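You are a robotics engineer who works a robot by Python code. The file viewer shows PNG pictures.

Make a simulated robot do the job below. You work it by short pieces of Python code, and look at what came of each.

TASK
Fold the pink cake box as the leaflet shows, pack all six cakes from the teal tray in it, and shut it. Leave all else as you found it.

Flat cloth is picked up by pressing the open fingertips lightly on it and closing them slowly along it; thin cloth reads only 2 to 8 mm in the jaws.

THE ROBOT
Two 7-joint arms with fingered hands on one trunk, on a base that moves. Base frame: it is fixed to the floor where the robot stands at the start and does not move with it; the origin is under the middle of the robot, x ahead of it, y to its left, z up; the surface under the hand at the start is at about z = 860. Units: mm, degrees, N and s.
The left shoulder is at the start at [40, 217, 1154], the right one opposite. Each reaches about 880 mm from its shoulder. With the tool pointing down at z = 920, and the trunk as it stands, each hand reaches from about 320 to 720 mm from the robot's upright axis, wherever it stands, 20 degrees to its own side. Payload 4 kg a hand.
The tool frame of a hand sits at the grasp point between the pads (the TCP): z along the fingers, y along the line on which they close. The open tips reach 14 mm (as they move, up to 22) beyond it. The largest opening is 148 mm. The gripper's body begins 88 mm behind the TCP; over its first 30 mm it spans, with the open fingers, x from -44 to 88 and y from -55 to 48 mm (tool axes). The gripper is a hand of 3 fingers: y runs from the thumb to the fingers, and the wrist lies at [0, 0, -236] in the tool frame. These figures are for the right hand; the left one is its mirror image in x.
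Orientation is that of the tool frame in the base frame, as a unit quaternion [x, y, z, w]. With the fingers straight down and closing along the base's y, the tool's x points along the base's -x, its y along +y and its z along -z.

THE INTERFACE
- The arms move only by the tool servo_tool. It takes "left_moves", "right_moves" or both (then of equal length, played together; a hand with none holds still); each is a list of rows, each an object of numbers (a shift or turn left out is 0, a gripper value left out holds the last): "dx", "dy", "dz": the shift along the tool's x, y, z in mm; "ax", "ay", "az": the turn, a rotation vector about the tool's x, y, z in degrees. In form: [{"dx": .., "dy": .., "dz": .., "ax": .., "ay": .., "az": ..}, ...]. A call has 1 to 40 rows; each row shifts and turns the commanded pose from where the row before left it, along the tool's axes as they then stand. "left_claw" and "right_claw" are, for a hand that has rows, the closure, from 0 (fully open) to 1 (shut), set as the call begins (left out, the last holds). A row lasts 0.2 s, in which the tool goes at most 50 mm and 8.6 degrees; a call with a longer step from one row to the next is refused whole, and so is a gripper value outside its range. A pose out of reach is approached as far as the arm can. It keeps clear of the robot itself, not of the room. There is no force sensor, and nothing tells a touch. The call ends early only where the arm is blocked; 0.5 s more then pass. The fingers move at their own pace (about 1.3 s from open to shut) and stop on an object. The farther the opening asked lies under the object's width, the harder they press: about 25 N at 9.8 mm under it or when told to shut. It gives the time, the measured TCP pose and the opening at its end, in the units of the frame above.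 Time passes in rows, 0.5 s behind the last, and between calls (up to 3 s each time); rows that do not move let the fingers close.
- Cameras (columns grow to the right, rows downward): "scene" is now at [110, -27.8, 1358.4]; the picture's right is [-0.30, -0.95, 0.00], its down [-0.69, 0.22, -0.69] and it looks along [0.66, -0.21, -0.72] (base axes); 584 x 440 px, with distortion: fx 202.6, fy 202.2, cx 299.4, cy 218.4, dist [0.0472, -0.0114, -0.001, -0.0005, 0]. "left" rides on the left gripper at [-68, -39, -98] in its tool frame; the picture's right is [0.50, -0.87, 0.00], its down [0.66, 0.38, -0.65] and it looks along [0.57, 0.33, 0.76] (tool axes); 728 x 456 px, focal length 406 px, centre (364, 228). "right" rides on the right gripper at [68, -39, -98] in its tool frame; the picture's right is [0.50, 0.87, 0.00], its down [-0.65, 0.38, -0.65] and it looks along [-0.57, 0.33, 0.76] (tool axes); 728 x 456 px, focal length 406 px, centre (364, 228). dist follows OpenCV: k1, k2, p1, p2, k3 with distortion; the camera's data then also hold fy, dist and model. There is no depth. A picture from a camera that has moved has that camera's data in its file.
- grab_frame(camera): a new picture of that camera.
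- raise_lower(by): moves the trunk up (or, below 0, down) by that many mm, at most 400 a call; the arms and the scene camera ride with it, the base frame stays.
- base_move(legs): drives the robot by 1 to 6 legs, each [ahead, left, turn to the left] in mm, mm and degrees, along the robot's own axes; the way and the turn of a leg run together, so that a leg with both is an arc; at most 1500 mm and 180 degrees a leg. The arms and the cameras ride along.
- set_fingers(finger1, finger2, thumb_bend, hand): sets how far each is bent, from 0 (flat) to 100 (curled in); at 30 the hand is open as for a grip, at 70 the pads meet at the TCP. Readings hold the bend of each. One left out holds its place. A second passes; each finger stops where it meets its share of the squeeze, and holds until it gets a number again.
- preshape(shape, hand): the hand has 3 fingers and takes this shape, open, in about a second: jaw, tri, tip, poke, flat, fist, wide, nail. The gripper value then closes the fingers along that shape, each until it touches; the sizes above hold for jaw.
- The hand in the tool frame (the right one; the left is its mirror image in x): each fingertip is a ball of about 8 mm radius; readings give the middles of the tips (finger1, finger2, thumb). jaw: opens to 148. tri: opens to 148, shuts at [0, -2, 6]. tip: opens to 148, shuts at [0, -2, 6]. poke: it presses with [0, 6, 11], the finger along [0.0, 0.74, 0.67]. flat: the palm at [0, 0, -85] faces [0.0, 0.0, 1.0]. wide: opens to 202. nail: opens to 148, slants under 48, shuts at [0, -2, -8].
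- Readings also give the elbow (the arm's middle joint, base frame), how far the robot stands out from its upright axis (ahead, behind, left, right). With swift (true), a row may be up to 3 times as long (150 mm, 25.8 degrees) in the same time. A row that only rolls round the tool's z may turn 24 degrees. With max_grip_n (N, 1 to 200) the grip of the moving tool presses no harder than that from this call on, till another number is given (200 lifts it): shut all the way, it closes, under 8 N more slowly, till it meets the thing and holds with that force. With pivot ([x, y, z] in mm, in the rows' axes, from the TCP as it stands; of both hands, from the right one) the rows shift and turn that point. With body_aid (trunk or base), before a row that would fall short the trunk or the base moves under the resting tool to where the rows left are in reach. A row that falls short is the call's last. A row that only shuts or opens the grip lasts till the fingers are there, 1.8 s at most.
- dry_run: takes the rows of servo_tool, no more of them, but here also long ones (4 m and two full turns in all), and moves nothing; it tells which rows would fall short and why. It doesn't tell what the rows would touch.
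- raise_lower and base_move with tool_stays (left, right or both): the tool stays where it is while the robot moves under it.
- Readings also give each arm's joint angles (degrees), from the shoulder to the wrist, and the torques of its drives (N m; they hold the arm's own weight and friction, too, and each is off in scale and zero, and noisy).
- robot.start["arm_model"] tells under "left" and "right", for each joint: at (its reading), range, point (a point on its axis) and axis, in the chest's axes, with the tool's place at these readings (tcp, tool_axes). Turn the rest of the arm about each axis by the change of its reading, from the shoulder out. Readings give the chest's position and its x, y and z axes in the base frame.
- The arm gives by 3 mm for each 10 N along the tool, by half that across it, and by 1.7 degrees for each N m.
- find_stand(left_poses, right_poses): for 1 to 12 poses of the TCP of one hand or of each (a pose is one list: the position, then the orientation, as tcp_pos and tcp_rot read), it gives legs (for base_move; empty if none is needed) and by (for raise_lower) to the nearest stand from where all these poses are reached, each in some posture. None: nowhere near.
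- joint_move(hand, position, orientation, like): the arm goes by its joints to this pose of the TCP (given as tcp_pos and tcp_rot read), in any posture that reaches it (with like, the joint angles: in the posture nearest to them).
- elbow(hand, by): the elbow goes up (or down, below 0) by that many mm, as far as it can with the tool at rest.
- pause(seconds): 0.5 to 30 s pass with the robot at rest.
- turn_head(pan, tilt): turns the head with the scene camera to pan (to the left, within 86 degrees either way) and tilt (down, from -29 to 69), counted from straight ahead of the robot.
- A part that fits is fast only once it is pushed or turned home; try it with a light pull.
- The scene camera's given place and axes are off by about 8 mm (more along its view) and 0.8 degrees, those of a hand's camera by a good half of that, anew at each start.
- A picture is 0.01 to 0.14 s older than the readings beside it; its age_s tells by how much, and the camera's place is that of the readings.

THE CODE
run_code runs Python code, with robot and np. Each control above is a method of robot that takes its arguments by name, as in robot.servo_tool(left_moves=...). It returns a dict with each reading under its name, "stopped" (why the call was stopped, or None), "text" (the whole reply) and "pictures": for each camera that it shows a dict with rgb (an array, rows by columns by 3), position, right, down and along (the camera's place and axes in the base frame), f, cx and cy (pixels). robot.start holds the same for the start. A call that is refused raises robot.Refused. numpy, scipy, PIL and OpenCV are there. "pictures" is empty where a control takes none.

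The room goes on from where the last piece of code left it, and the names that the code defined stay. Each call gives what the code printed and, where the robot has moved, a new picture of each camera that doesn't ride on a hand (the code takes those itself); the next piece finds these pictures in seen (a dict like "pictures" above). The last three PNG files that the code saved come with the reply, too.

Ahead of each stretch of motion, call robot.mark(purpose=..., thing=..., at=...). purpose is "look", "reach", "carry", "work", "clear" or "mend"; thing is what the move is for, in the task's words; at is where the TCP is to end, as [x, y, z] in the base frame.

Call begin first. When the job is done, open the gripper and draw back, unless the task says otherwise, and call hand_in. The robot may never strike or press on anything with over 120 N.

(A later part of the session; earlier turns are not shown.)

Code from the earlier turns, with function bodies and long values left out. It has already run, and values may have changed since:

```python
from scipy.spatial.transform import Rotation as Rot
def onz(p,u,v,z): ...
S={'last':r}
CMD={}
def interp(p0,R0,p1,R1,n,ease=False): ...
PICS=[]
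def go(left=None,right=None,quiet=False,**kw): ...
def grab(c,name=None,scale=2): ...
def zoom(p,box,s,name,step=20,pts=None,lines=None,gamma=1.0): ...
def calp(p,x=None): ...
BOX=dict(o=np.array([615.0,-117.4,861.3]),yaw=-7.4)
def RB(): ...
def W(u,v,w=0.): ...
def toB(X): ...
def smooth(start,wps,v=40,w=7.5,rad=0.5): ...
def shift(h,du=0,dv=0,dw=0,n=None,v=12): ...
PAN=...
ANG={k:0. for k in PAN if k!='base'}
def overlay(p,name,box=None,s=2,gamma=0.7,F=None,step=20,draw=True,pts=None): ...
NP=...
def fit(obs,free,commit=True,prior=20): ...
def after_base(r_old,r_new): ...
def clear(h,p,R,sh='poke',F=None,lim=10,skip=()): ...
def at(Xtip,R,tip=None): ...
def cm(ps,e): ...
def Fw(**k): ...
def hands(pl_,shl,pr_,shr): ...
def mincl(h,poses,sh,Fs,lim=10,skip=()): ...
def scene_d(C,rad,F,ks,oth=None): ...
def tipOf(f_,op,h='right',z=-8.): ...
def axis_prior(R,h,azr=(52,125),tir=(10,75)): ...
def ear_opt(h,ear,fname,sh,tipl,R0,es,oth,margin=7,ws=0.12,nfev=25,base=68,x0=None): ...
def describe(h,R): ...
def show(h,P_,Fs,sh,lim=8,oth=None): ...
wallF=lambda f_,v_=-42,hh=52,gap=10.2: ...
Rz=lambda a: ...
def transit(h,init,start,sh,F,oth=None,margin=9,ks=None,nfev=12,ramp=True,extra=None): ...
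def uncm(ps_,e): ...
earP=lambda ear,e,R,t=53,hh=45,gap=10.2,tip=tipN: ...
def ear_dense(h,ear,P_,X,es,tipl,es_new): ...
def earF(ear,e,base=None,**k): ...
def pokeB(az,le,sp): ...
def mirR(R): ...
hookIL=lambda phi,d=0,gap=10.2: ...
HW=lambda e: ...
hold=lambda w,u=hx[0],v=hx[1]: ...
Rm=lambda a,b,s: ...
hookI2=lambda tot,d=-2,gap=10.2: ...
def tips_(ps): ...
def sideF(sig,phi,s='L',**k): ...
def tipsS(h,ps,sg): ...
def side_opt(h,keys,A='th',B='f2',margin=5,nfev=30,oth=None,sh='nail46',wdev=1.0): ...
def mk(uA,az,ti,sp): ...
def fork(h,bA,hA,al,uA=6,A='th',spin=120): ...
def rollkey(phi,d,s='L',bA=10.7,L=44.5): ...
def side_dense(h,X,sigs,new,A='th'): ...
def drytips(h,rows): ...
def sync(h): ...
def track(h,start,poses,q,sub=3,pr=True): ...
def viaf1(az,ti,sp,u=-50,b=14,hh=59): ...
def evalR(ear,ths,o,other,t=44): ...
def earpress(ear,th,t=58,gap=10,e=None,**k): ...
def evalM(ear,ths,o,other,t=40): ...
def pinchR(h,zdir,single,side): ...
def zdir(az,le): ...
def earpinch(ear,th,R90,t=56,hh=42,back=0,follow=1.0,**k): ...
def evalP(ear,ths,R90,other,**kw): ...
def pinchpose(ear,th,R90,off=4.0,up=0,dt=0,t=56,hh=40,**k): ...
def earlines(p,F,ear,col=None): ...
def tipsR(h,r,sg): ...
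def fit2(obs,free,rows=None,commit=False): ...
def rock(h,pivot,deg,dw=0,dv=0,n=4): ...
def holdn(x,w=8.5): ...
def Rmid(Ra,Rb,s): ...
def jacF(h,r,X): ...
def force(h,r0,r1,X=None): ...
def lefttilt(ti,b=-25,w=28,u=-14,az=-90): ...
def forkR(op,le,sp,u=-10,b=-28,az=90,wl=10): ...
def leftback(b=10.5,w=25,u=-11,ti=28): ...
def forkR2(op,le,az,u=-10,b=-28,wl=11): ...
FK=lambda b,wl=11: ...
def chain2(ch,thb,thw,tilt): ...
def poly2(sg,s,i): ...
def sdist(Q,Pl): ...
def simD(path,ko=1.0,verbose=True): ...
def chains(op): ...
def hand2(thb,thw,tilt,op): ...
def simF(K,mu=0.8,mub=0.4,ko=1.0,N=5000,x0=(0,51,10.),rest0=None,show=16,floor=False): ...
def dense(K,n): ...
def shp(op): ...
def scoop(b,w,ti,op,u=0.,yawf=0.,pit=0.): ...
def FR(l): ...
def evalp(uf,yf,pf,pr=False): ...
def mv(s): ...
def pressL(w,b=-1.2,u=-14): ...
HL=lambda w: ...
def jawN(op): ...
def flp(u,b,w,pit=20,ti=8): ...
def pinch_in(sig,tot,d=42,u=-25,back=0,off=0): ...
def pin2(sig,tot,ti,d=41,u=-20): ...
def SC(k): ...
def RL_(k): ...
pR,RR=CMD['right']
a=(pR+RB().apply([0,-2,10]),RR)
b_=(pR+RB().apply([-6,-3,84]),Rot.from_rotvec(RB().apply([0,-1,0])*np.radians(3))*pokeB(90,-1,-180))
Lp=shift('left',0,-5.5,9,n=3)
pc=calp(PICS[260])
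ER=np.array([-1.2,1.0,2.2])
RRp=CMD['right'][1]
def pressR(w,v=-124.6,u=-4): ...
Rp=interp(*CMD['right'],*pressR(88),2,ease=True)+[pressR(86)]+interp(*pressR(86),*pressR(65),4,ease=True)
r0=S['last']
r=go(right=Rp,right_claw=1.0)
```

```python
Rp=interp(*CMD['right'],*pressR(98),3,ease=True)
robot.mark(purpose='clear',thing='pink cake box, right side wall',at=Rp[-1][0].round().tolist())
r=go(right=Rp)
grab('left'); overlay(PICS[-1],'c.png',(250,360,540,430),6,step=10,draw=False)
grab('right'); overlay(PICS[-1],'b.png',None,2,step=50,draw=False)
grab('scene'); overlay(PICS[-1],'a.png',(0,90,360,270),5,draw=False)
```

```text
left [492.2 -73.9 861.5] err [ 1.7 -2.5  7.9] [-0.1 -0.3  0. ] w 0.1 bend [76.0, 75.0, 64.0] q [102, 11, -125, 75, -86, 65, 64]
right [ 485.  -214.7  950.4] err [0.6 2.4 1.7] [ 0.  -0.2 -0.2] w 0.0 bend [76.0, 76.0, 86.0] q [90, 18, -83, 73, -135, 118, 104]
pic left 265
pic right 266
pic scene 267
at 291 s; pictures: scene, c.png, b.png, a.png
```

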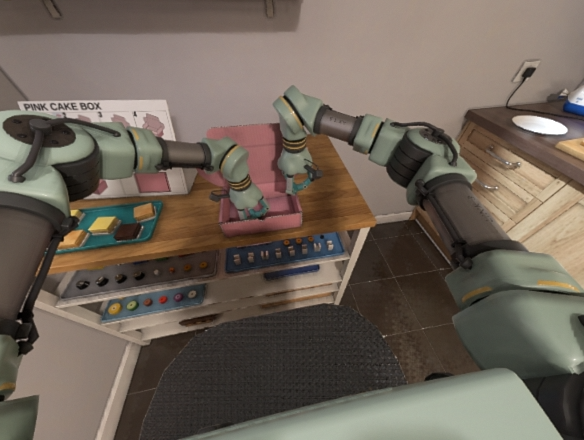

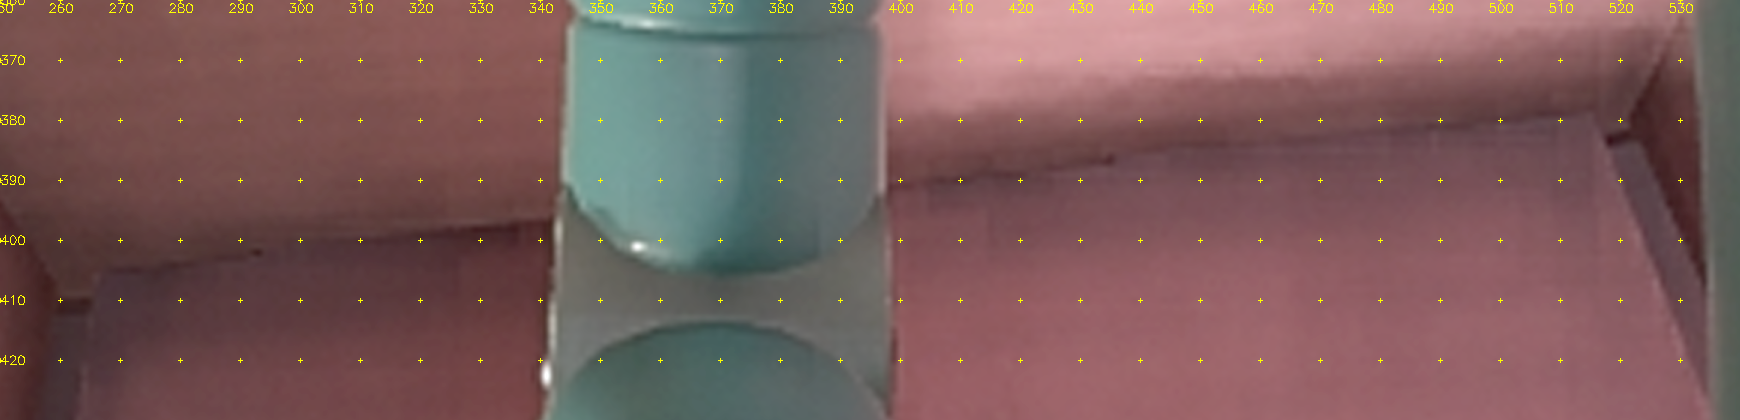

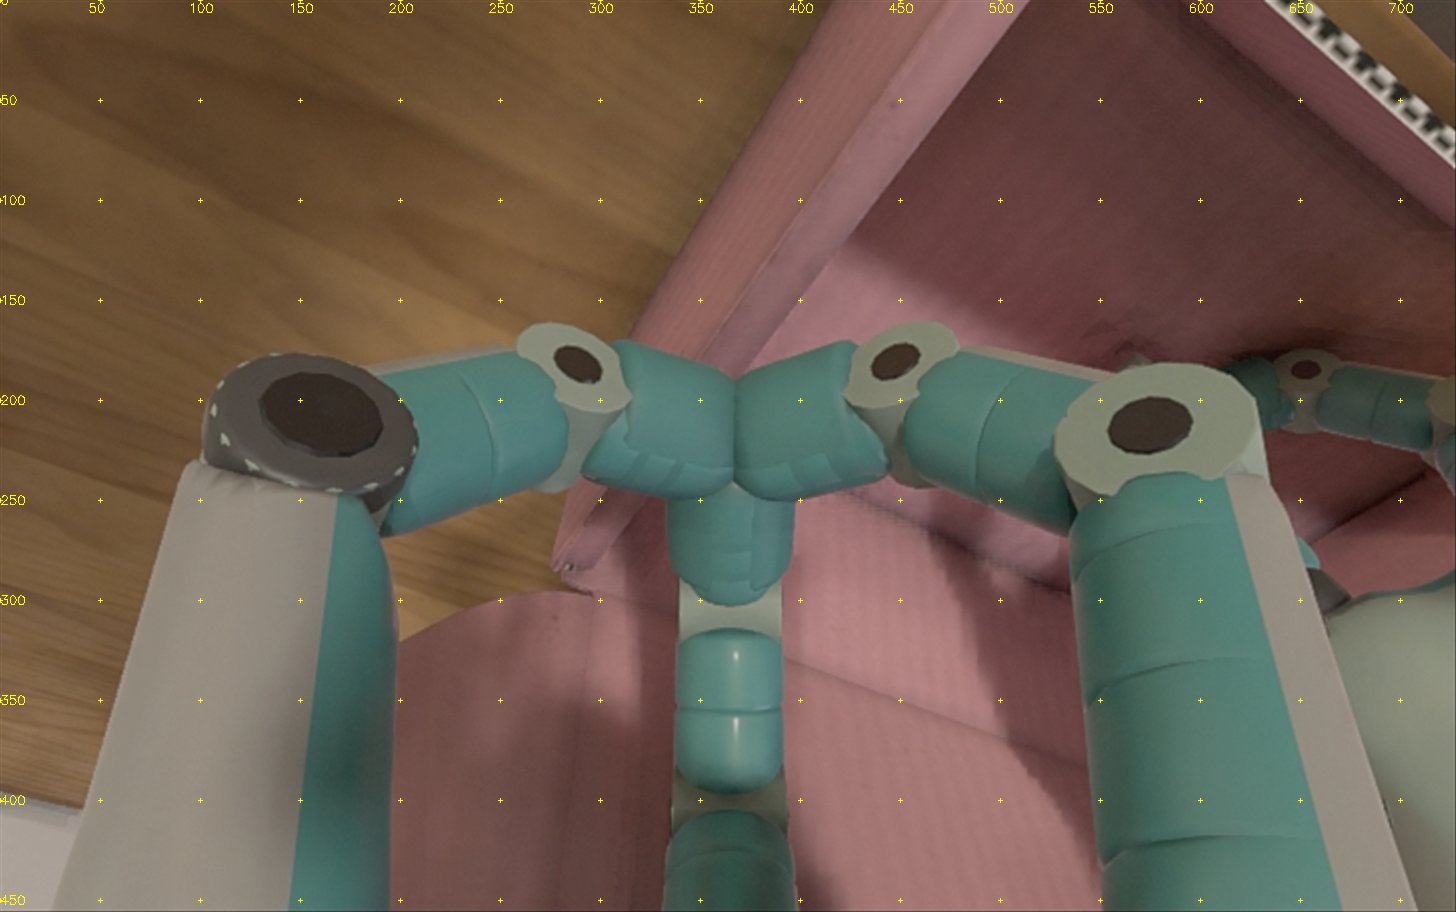

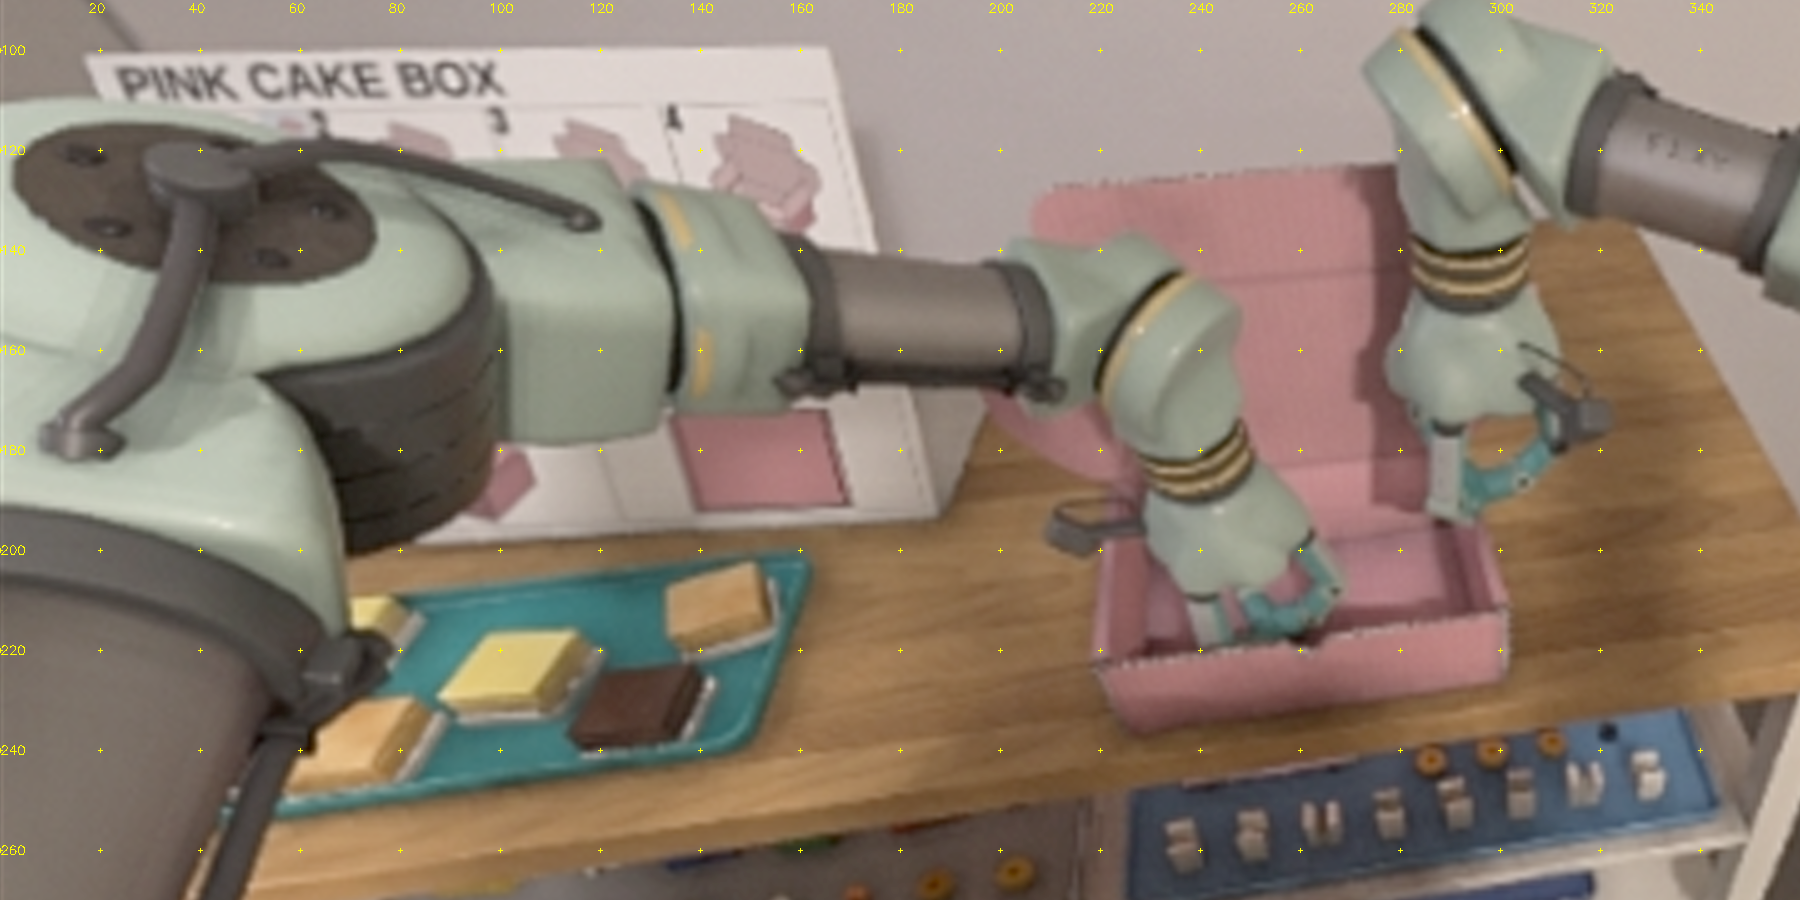

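```python
import inspect
for c in ['scene','left','right']:
    grab(c)
print(len(PICS))
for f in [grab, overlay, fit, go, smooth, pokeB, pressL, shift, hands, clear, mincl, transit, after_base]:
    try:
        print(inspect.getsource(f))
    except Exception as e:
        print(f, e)
print(BOX, ANG)
```

```text
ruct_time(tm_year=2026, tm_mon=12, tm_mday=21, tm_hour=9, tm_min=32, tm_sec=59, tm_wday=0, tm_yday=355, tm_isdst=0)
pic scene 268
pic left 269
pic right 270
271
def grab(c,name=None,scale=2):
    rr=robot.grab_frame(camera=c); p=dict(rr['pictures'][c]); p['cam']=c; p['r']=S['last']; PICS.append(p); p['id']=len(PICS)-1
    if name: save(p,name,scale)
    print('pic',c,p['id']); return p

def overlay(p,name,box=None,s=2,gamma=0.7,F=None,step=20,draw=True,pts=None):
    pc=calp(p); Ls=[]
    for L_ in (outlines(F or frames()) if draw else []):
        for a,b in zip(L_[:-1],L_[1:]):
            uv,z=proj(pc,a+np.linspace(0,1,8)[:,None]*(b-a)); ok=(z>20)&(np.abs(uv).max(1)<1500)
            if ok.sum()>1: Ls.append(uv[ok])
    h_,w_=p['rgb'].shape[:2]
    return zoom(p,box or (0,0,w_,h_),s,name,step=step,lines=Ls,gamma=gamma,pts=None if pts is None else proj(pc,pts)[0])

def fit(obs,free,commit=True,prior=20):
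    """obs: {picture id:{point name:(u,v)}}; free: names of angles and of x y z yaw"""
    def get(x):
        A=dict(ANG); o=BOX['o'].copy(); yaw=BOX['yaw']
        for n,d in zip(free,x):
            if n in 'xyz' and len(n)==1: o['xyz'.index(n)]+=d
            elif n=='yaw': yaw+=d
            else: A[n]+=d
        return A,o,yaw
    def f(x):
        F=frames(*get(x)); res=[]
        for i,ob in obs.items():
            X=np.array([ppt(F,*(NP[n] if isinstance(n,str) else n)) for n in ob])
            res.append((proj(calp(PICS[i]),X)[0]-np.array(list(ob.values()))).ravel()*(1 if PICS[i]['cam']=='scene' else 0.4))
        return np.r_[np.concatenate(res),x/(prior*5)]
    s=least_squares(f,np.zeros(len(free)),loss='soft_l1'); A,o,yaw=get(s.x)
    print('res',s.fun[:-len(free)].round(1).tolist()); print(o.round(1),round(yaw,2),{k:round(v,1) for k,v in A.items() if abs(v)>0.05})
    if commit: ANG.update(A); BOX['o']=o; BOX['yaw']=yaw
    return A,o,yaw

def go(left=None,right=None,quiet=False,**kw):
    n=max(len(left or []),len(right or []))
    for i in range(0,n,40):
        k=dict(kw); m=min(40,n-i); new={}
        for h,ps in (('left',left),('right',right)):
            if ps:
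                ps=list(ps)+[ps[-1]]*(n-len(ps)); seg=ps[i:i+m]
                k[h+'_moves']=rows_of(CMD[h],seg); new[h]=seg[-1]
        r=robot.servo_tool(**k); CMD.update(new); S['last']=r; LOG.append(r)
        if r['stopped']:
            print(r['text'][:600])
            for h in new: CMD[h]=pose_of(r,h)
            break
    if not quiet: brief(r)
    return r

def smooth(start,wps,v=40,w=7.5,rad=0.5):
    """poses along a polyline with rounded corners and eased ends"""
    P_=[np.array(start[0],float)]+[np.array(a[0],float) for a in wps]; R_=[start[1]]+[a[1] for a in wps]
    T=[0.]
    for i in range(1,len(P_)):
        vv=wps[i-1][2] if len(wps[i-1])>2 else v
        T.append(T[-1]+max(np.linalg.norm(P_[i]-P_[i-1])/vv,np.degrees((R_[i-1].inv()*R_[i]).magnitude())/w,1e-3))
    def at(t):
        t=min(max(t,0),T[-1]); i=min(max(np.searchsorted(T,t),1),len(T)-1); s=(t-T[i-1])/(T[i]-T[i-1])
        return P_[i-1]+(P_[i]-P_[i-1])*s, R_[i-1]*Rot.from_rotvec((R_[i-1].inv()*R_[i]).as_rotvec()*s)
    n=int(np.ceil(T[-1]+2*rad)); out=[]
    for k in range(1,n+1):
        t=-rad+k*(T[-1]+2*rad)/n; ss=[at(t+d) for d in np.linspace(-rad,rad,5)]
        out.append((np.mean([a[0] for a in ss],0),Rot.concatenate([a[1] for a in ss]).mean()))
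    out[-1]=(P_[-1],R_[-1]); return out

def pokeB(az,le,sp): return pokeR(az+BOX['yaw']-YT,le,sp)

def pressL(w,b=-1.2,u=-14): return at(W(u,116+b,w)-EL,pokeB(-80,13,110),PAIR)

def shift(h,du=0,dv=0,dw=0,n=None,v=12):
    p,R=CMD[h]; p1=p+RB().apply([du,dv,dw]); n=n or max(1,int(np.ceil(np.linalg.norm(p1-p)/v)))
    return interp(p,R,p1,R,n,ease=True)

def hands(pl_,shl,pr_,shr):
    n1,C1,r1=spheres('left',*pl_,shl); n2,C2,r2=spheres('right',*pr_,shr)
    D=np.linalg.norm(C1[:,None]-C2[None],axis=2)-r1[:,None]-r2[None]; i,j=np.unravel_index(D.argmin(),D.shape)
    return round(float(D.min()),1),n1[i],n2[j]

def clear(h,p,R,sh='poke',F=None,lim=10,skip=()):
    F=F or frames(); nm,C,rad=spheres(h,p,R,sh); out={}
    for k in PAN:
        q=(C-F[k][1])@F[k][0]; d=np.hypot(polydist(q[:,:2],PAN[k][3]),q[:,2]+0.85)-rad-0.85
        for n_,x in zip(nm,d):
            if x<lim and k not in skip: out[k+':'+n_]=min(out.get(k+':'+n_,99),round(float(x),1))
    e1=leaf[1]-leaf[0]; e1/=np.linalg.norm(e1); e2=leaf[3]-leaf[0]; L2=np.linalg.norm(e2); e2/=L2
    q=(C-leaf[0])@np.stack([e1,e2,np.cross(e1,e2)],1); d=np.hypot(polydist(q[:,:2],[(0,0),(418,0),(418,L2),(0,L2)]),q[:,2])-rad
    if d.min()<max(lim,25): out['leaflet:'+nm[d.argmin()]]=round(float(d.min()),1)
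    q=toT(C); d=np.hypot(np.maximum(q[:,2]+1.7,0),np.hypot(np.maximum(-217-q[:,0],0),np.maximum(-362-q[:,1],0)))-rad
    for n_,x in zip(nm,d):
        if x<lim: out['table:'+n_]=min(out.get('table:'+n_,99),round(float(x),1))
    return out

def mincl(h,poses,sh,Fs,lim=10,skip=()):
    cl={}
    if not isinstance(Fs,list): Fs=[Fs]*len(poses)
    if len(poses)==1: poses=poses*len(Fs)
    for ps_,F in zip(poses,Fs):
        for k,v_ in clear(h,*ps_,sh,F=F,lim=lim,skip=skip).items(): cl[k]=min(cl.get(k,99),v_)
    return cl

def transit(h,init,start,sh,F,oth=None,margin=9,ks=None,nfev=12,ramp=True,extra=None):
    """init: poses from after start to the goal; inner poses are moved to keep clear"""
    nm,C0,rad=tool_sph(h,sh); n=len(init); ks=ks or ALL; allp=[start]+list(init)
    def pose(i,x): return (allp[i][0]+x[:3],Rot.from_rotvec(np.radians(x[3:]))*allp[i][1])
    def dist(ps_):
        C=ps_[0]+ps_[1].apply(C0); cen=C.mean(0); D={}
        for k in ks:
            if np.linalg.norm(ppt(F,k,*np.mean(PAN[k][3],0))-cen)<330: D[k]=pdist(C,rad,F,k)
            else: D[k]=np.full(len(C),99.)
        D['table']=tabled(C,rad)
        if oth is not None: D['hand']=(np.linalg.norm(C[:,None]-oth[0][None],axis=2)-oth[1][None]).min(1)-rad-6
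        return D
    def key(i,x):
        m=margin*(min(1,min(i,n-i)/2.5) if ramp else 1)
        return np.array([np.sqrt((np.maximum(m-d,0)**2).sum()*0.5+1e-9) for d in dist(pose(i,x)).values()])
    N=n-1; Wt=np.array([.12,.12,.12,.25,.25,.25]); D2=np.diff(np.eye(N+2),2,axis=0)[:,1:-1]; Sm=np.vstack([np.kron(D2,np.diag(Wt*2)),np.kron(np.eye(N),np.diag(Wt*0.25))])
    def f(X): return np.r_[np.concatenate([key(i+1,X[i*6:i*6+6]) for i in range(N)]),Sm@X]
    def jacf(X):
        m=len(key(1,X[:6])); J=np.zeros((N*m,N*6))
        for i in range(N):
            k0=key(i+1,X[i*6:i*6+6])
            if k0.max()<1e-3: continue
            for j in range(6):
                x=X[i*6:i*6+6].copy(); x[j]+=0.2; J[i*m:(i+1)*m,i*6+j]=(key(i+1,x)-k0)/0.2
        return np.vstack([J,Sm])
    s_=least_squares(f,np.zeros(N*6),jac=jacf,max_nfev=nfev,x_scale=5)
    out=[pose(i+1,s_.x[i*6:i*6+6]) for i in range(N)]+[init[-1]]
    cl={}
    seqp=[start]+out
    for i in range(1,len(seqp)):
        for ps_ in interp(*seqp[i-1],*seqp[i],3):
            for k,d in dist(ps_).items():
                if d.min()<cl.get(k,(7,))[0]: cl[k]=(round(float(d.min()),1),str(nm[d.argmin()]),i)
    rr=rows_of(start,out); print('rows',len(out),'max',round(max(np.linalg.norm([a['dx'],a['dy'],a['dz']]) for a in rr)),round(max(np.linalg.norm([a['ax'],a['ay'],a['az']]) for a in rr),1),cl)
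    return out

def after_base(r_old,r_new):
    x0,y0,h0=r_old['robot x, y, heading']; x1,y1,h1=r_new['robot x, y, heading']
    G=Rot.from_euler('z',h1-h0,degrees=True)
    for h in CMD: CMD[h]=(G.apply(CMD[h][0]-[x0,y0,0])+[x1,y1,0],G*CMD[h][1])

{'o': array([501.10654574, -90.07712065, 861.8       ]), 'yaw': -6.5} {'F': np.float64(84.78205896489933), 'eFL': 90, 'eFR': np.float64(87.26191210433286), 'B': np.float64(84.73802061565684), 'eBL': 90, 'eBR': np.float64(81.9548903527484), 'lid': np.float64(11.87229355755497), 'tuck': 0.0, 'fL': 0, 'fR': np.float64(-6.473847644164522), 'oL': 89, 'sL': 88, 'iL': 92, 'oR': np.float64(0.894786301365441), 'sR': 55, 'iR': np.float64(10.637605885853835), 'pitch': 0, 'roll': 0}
at 291 s; pictures: none, as the robot has not moved
```

```python
ANG.update(oR=89,sR=88,iR=92,eFR=90,eBR=90)
print(NP)
print({k:(v[0],v[3]) for k,v in PAN.items()})
overlay(PICS[268],'a.png',(170,130,430,340),5)
overlay(PICS[269],'b.png',None,2,step=50)
overlay(PICS[270],'c.png',None,2,step=50)
```

```text
{'FL': ('base', -78, 115.3), 'FR': ('base', -78, -115.3), 'BL': ('base', 78, 115.3), 'BR': ('base', 78, -115.3), 'sLFf': ('base', -56, 111.4), 'sLFb': ('base', -24.5, 111.4), 'sLBf': ('base', 24.5, 111.4), 'sLBb': ('base', 56, 111.4), 'sRFf': ('base', -56, -111.4), 'sRFb': ('base', -24.5, -111.4), 'sRBf': ('base', 24.5, -111.4), 'sRBb': ('base', 56, -111.4), 'FWl': ('F', -144, 114.7), 'FWr': ('F', -144, -114.7), 'nL': ('F', -144, 10.8), 'nR': ('F', -144, -10.8), 'lidL': ('B', 145, 107.4), 'lidR': ('B', 145, -107.4), 'lidFL': ('lid', 291.6, 105.4), 'lidFR': ('lid', 291.6, -105.4), 'LFEa': ('eFL', -126.5, 186.5), 'LFEb': ('eFL', -139, 162), 'LFEc': ('eFL', -84, 186.4), 'LBEa': ('eBL', 126.5, 186.5), 'LBEb': ('eBL', 139, 162), 'LBEc': ('eBL', 84, 186.4), 'LIf':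 ('iL', -70.5, 258), 'LIb': ('iL', 70.5, 258), 'LOf': ('oL', -77.3, 186), 'LOb': ('oL', 77.3, 186), 'Lfa': ('fL', 265, 166), 'Lfb': ('fL', 210, 166), 'RFEa': ('eFR', -126.5, -186.5), 'RFEb': ('eFR', -139, -162), 'RFEc': ('eFR', -84, -186.4), 'RBEa': ('eBR', 126.5, -186.5), 'RBEb': ('eBR', 139, -162), 'RBEc': ('eBR', 84, -186.4), 'RIf': ('iR', -70.5, -258), 'RIb': ('iR', 70.5, -258), 'ROf': ('oR', -77.3, -186), 'ROb': ('oR', 77.3, -186), 'Rfa': ('fR', 265, -166), 'Rfb': ('fR', 210, -166)}
{'base': (None, [(-76, 116), (-76, -116), (76, -116), (76, 116)]), 'F': ('base', [(-76, 114.7), (-144, 114.7), (np.float64(-144.0), np.float64(11.0)), (np.float64(-138.5), np.float64(9.526279441628827)), (np.float64(-134.47372055837118), np.float64(5.500000000000001)), (np.float64(-133.0), np.float64(6.735557395310443e-16)), (np.float64(-134.47372055837118), np.float64(-5.499999999999997)), (np.float64(-138.5), np.float64(-9.526279441628823)), (np.float64(-144.0), np.float64(-11.0)), (-144, -114.7), (-76, -114.7)]), 'eFL': ('F', [(-78.7, 114), (-78.7, 182), (-84, 186.4), (-126.5, 186.5), (-139, 162), (-141.5, 114)]), 'eFR': ('F', [(-78.7, -114), (-78.7, -182), (-84, -186.4), (-126.5, -186.5), (-139, -162), (-141.5, -114)]), 'B': ('base', [(76, 114.7), (144.5, 114.7), (144.5, -114.7), (76, -114.7)]), 'eBL': ('B', [(78.7, 114), (78.7, 182), (84, 186.4), (126.5, 186.5), (139, 162), (141.5, 114)]), 'eBR': ('B', [(78.7, -114), (78.7, -182), (84, -186.4), (126.5, -186.5), (139, -162), (141.5, -114)]), 'lid': ('B', [(144.5, 107), (292.5, 107), (292.5, -107), (144.5, -107)]), 'tuck': ('lid', [(292.5, 102), (340, 102), (350, 97), (354, 86), (354, -86), (350, -97), (340, -102), (292.5, -102)]), 'fL': ('lid', [(146, 107), (149, 122), (160, 138), (180, 152), (210, 166), (265, 166), (285, 107)]), 'fR':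 ('lid', [(146, -107), (149, -122), (160, -138), (180, -152), (210, -166), (265, -166), (285, -107)]), 'oL': ('base', [(-77.3, 116), (-77.3, 186), (77.3, 186), (77.3, 116)]), 'sL': ('oL', [(-74, 186), (-74, 191.5), (74, 191.5), (74, 186)]), 'iL': ('sL', [(-74, 191.5), (-70.5, 258), (70.5, 258), (74, 191.5)]), 'oR': ('base', [(-77.3, -116), (-77.3, -186), (77.3, -186), (77.3, -116)]), 'sR': ('oR', [(-74, -186), (-74, -191.5), (74, -191.5), (74, -186)]), 'iR': ('sR', [(-74, -191.5), (-70.5, -258), (70.5, -258), (74, -191.5)])}
at 291 s; pictures: a.png, b.png, c.png
```

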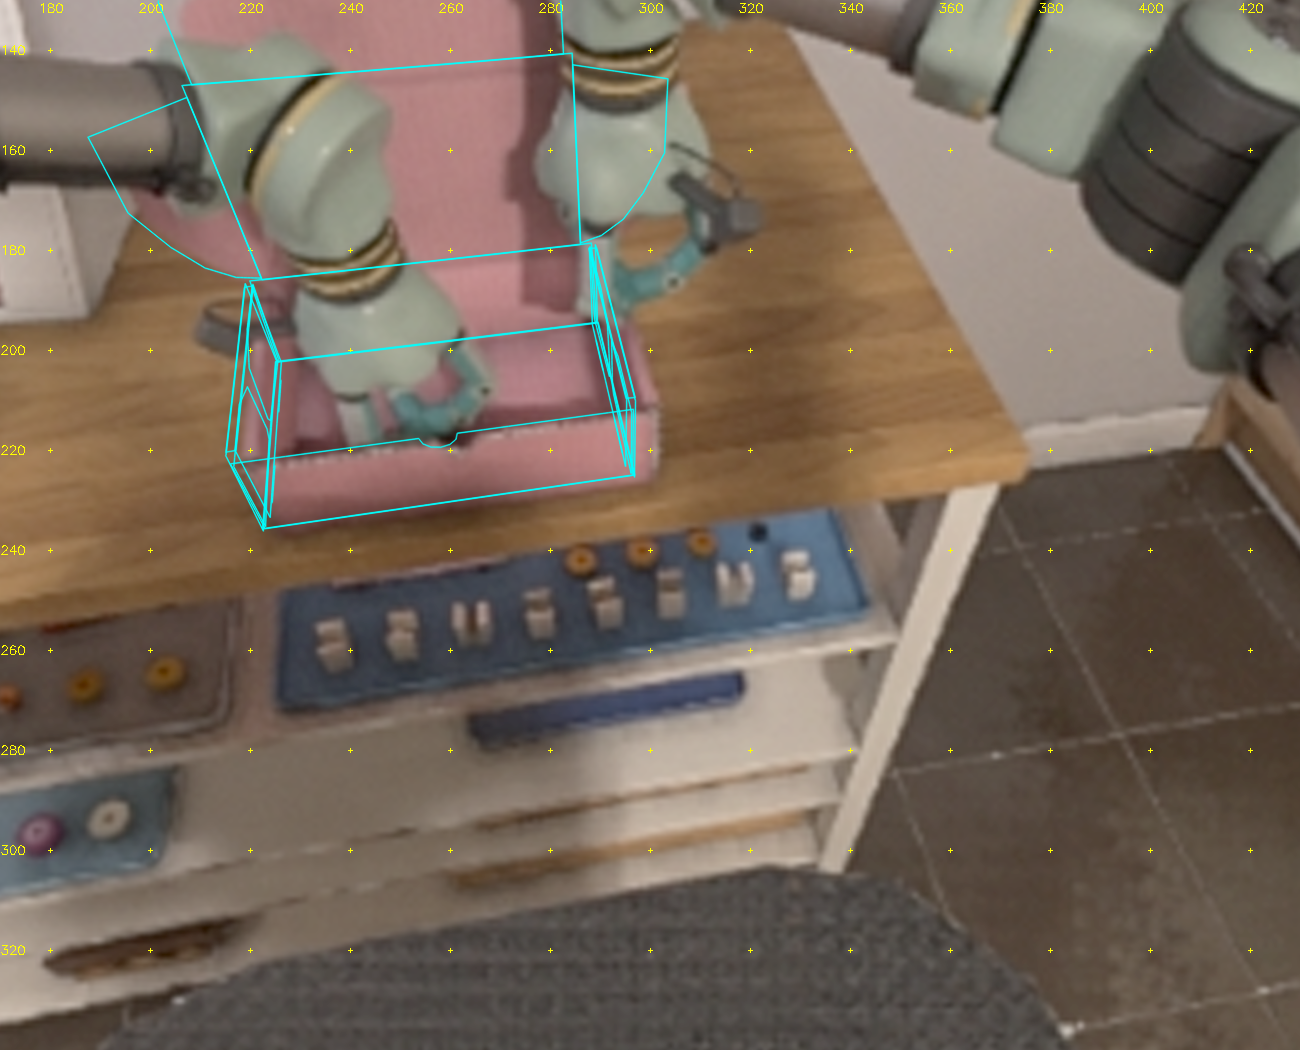

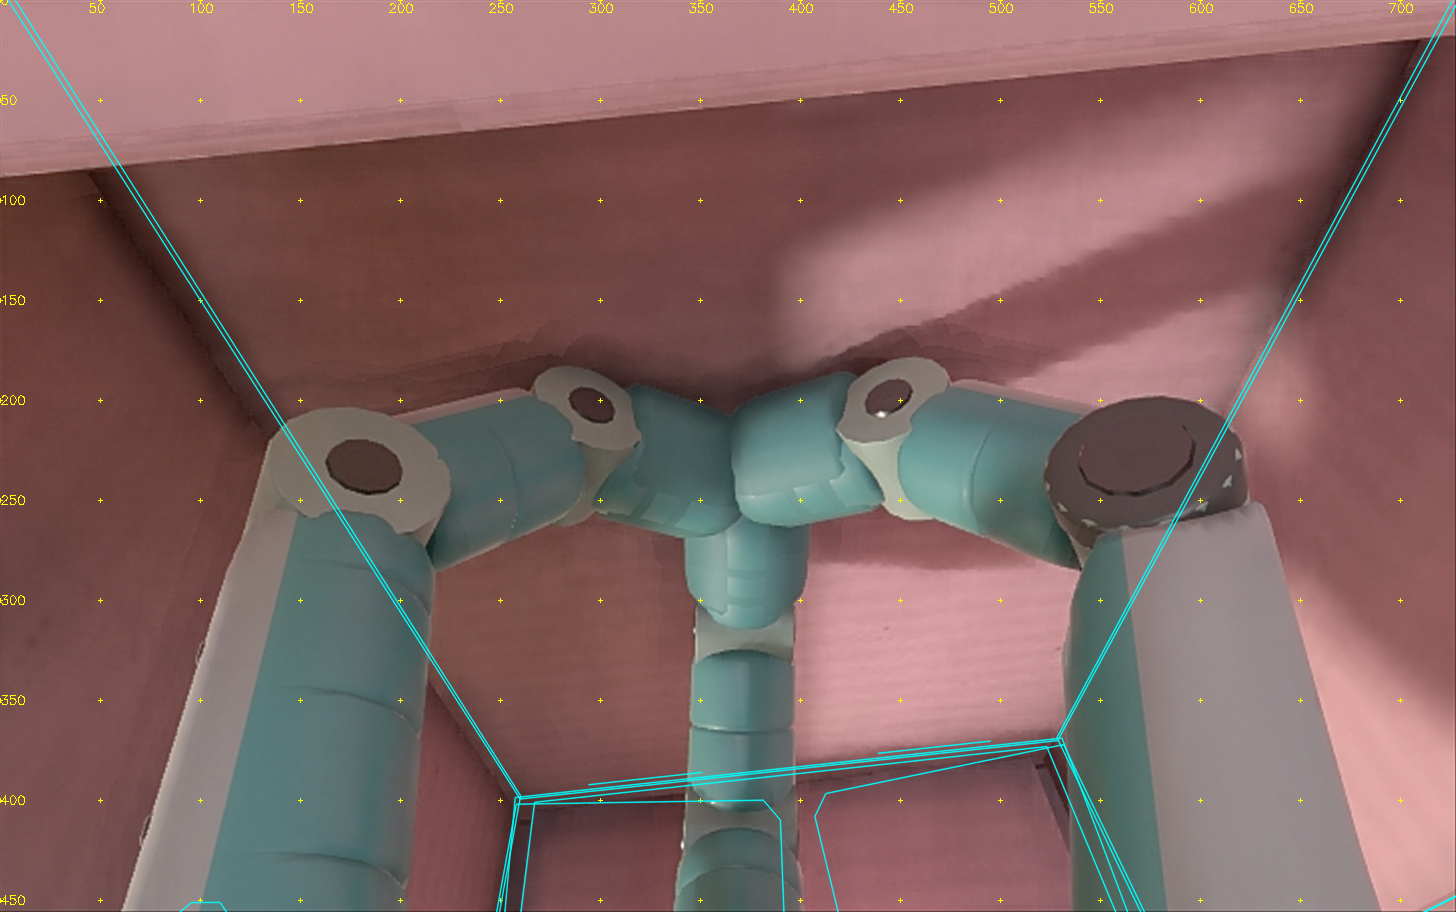

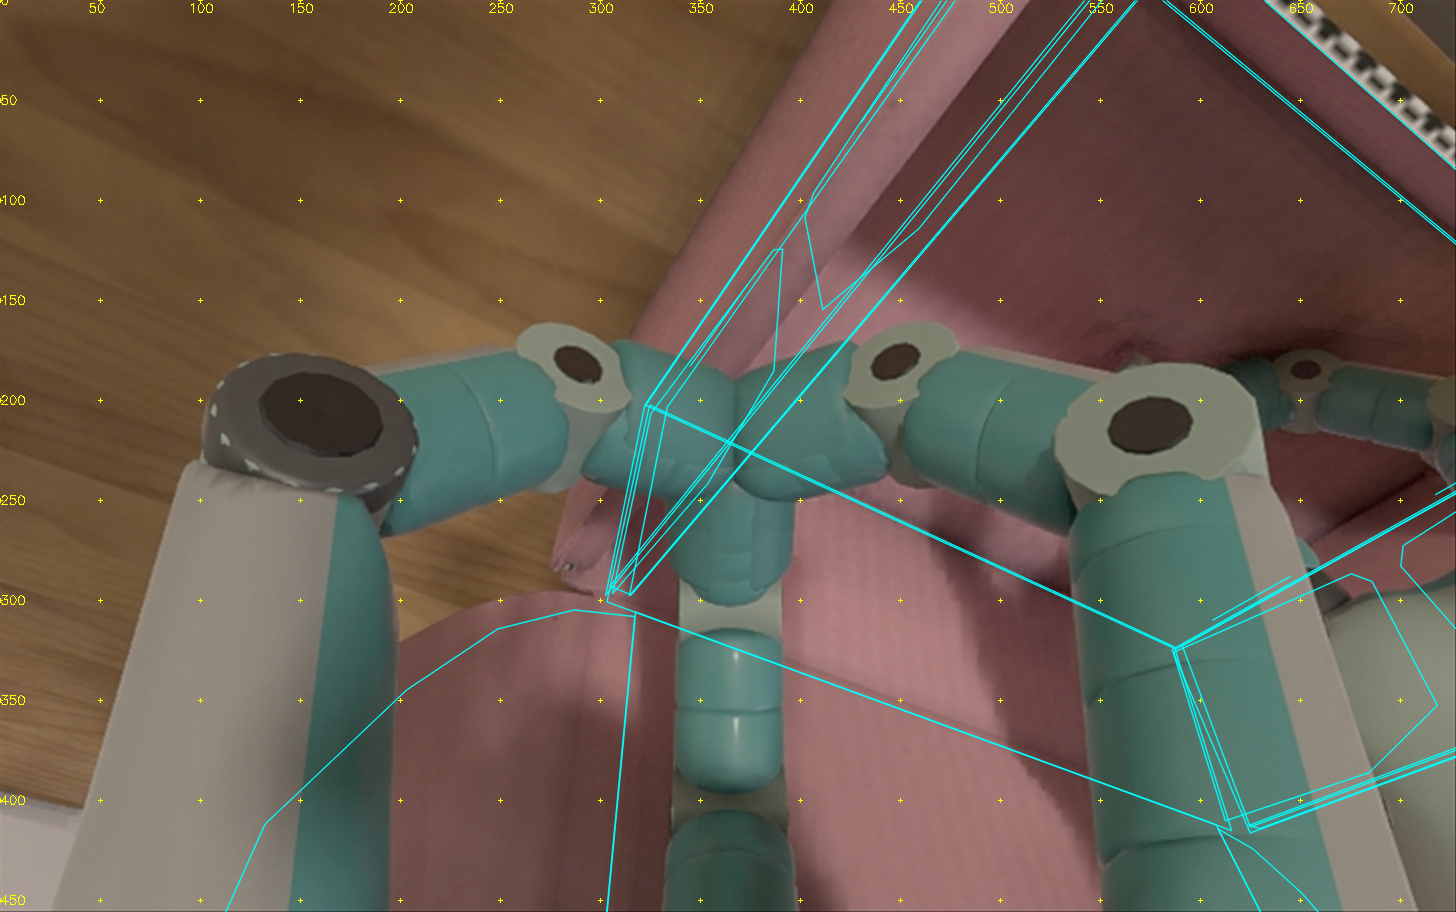

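```python
zoom(PICS[270],(600,170,728,330),8,'a.png',step=20,gamma=0.5)
zoom(PICS[269],(200,330,560,456),5,'b.png',step=20,gamma=0.5)
overlay(PICS[268],'c.png',(180,70,330,250),8,draw=False,step=10)
```

```text
at 291 s; pictures: a.png, b.png, c.png
```

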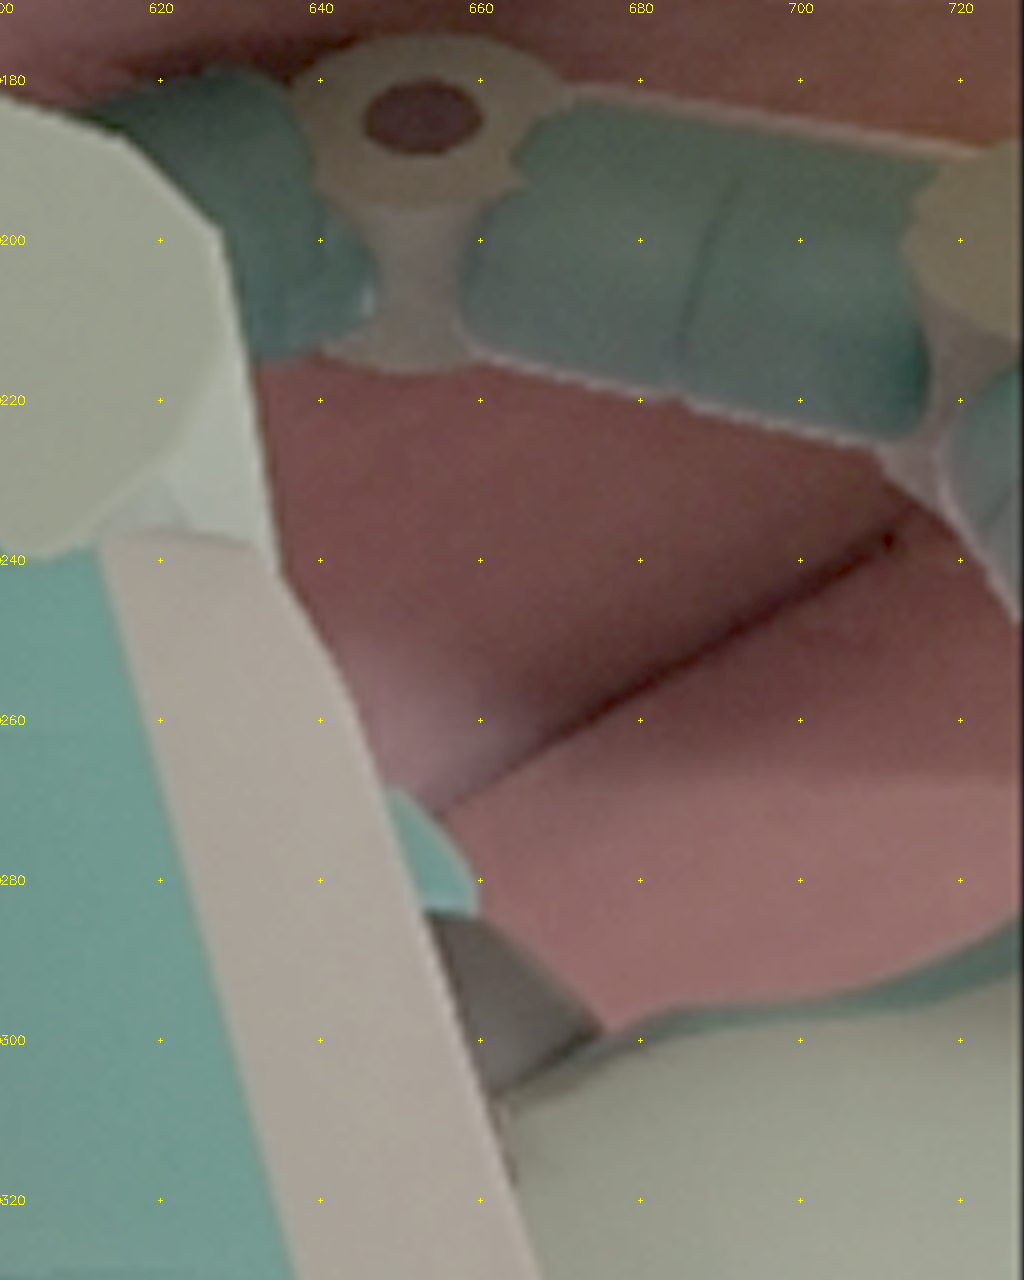

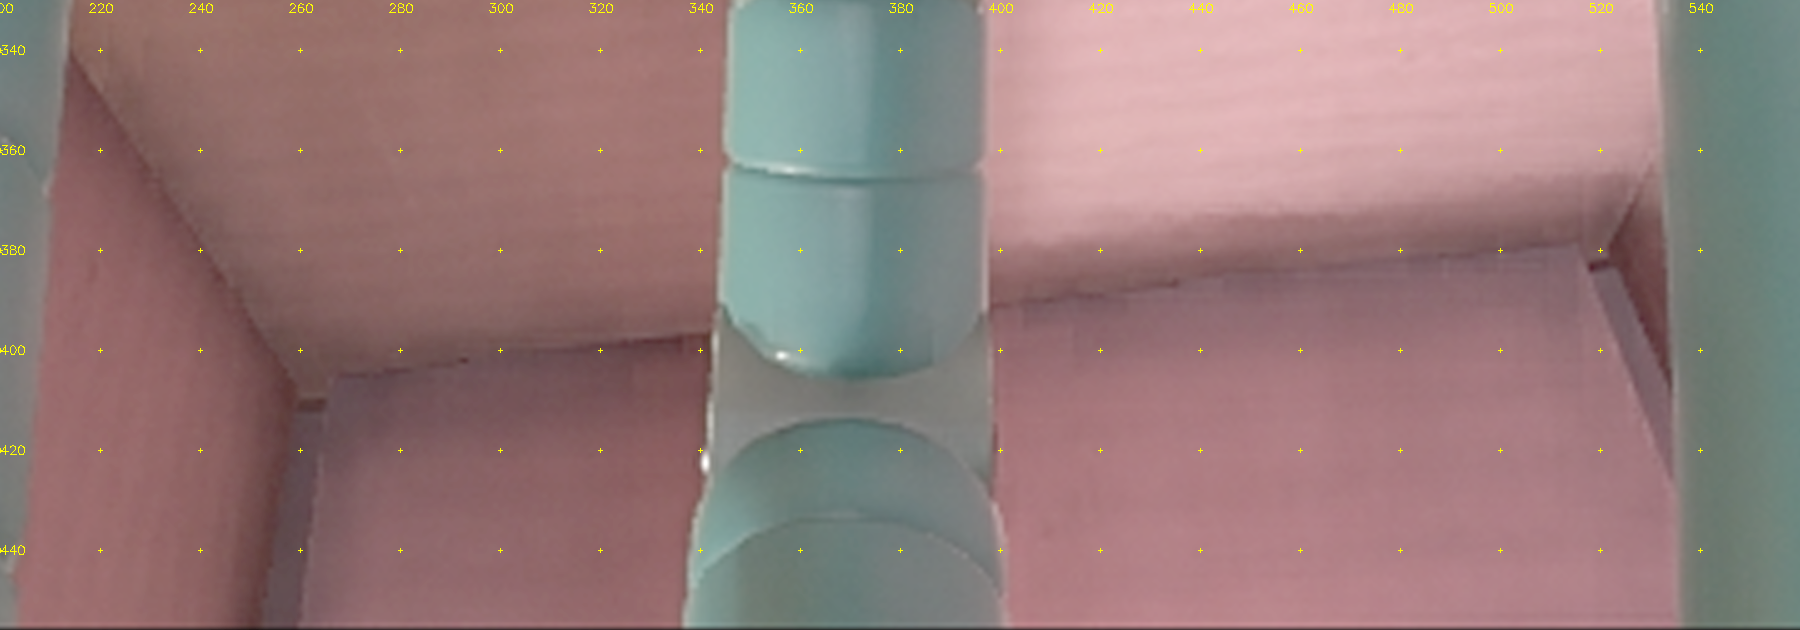

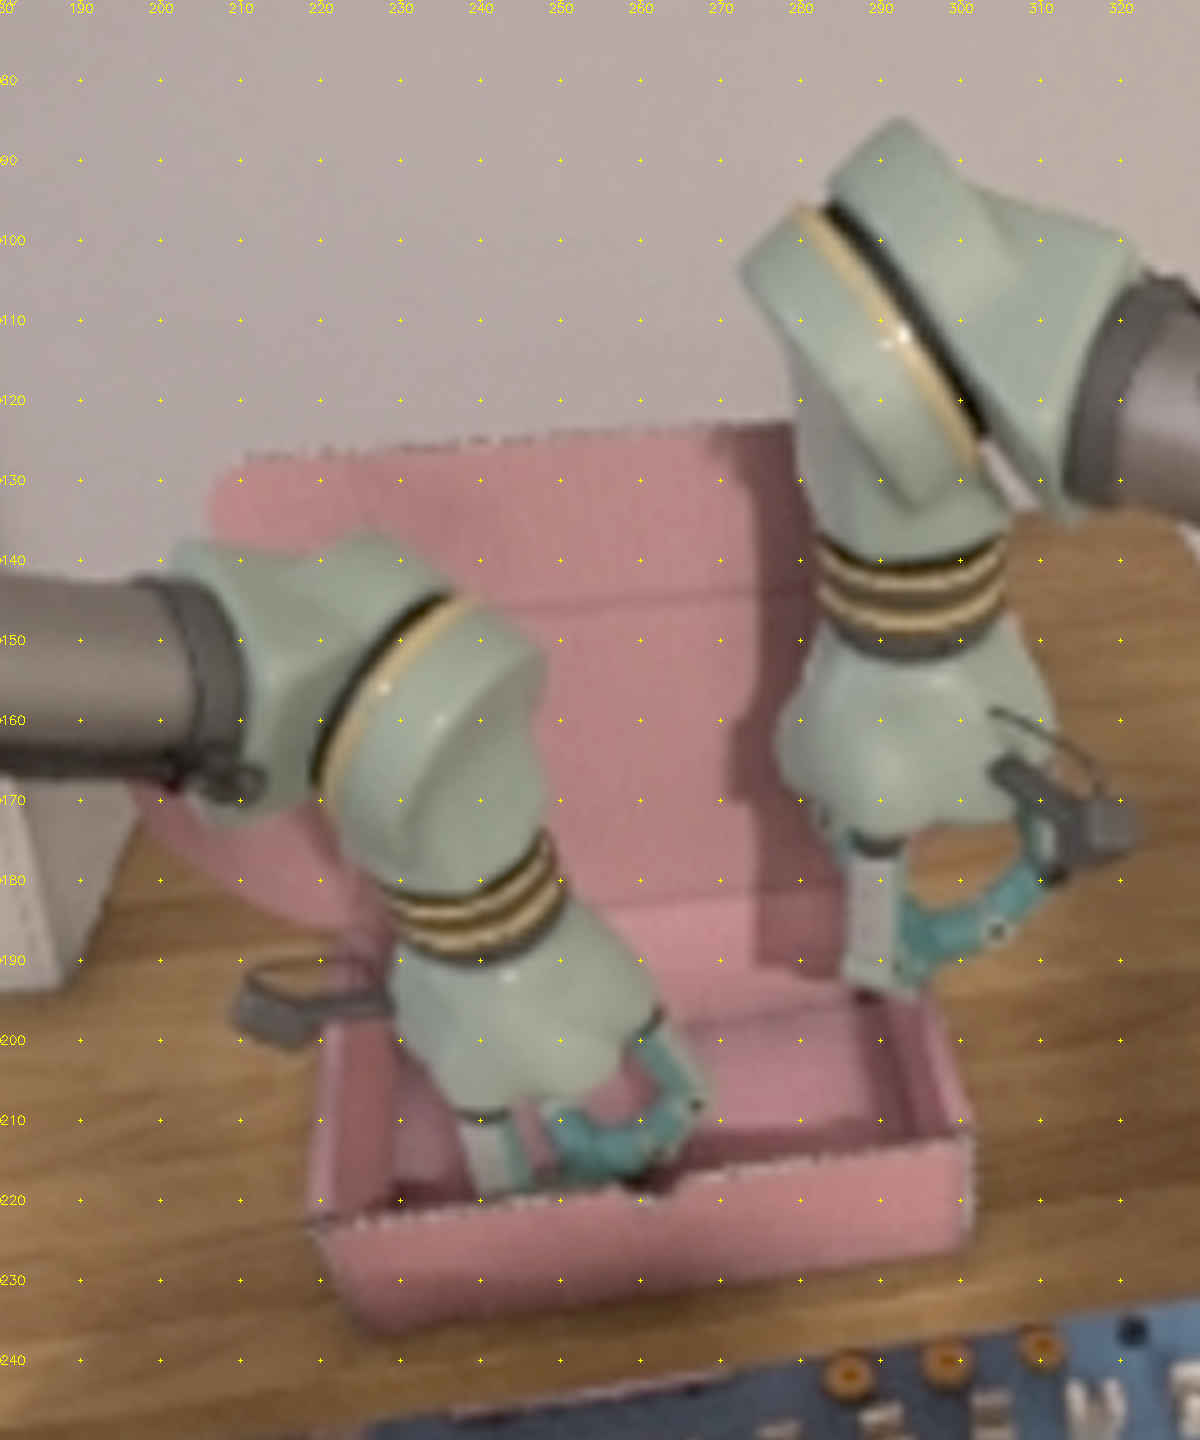

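```python
fit({268:{'FWl':(219.5,222.8),'FWr':(301,211.5),'FL':(225.5,237),'FR':(300.3,226),('lid',292.5,-90):(279,144.2),('tuck',354,86):(211.5,127.2)},
     269:{('base',-70.5,-109.5):(266,405),('base',70.5,-109.5):(515,378.5)},
     270:{('B',144.5,-107):(297,296)}},['x','y','yaw','lid','F'],commit=True)
for px in [(655,270),(668,263),(690,250),(711,238)]:
    X=onz(PICS[270],*px,861.8); print(px,toB(X).round(1))
overlay(PICS[268],'a.png',(170,100,350,260),7)
overlay(PICS[269],'b.png',None,2,step=50)
overlay(PICS[270],'c.png',None,2,step=50)
```

```text
res [0.7, -0.1, -0.5, 0.3, 0.9, -0.8, 0.1, -0.5, 4.0, -1.2, -0.7, 0.3, 0.5, -1.2, -0.9, -1.2, 0.4, -0.3]
[ 497.4 -101.2  861.8] -6.58 {'F': np.float64(84.9), 'eFL': 90, 'eFR': 90, 'B': np.float64(84.7), 'eBL': 90, 'eBR': 90, 'lid': np.float64(15.2), 'fR': np.float64(-6.5), 'oL': 89, 'sL': 88, 'iL': 92, 'oR': 89, 'sR': 88, 'iR': 92}
(655, 270) [ 11.3 107.5   0. ]
(668, 263) [  2.7 108.2   0. ]
(690, 250) [-11.6 108.3   0. ]
(711, 238) [-24.3 108.8   0. ]
at 291 s; pictures: a.png, b.png, c.png
```

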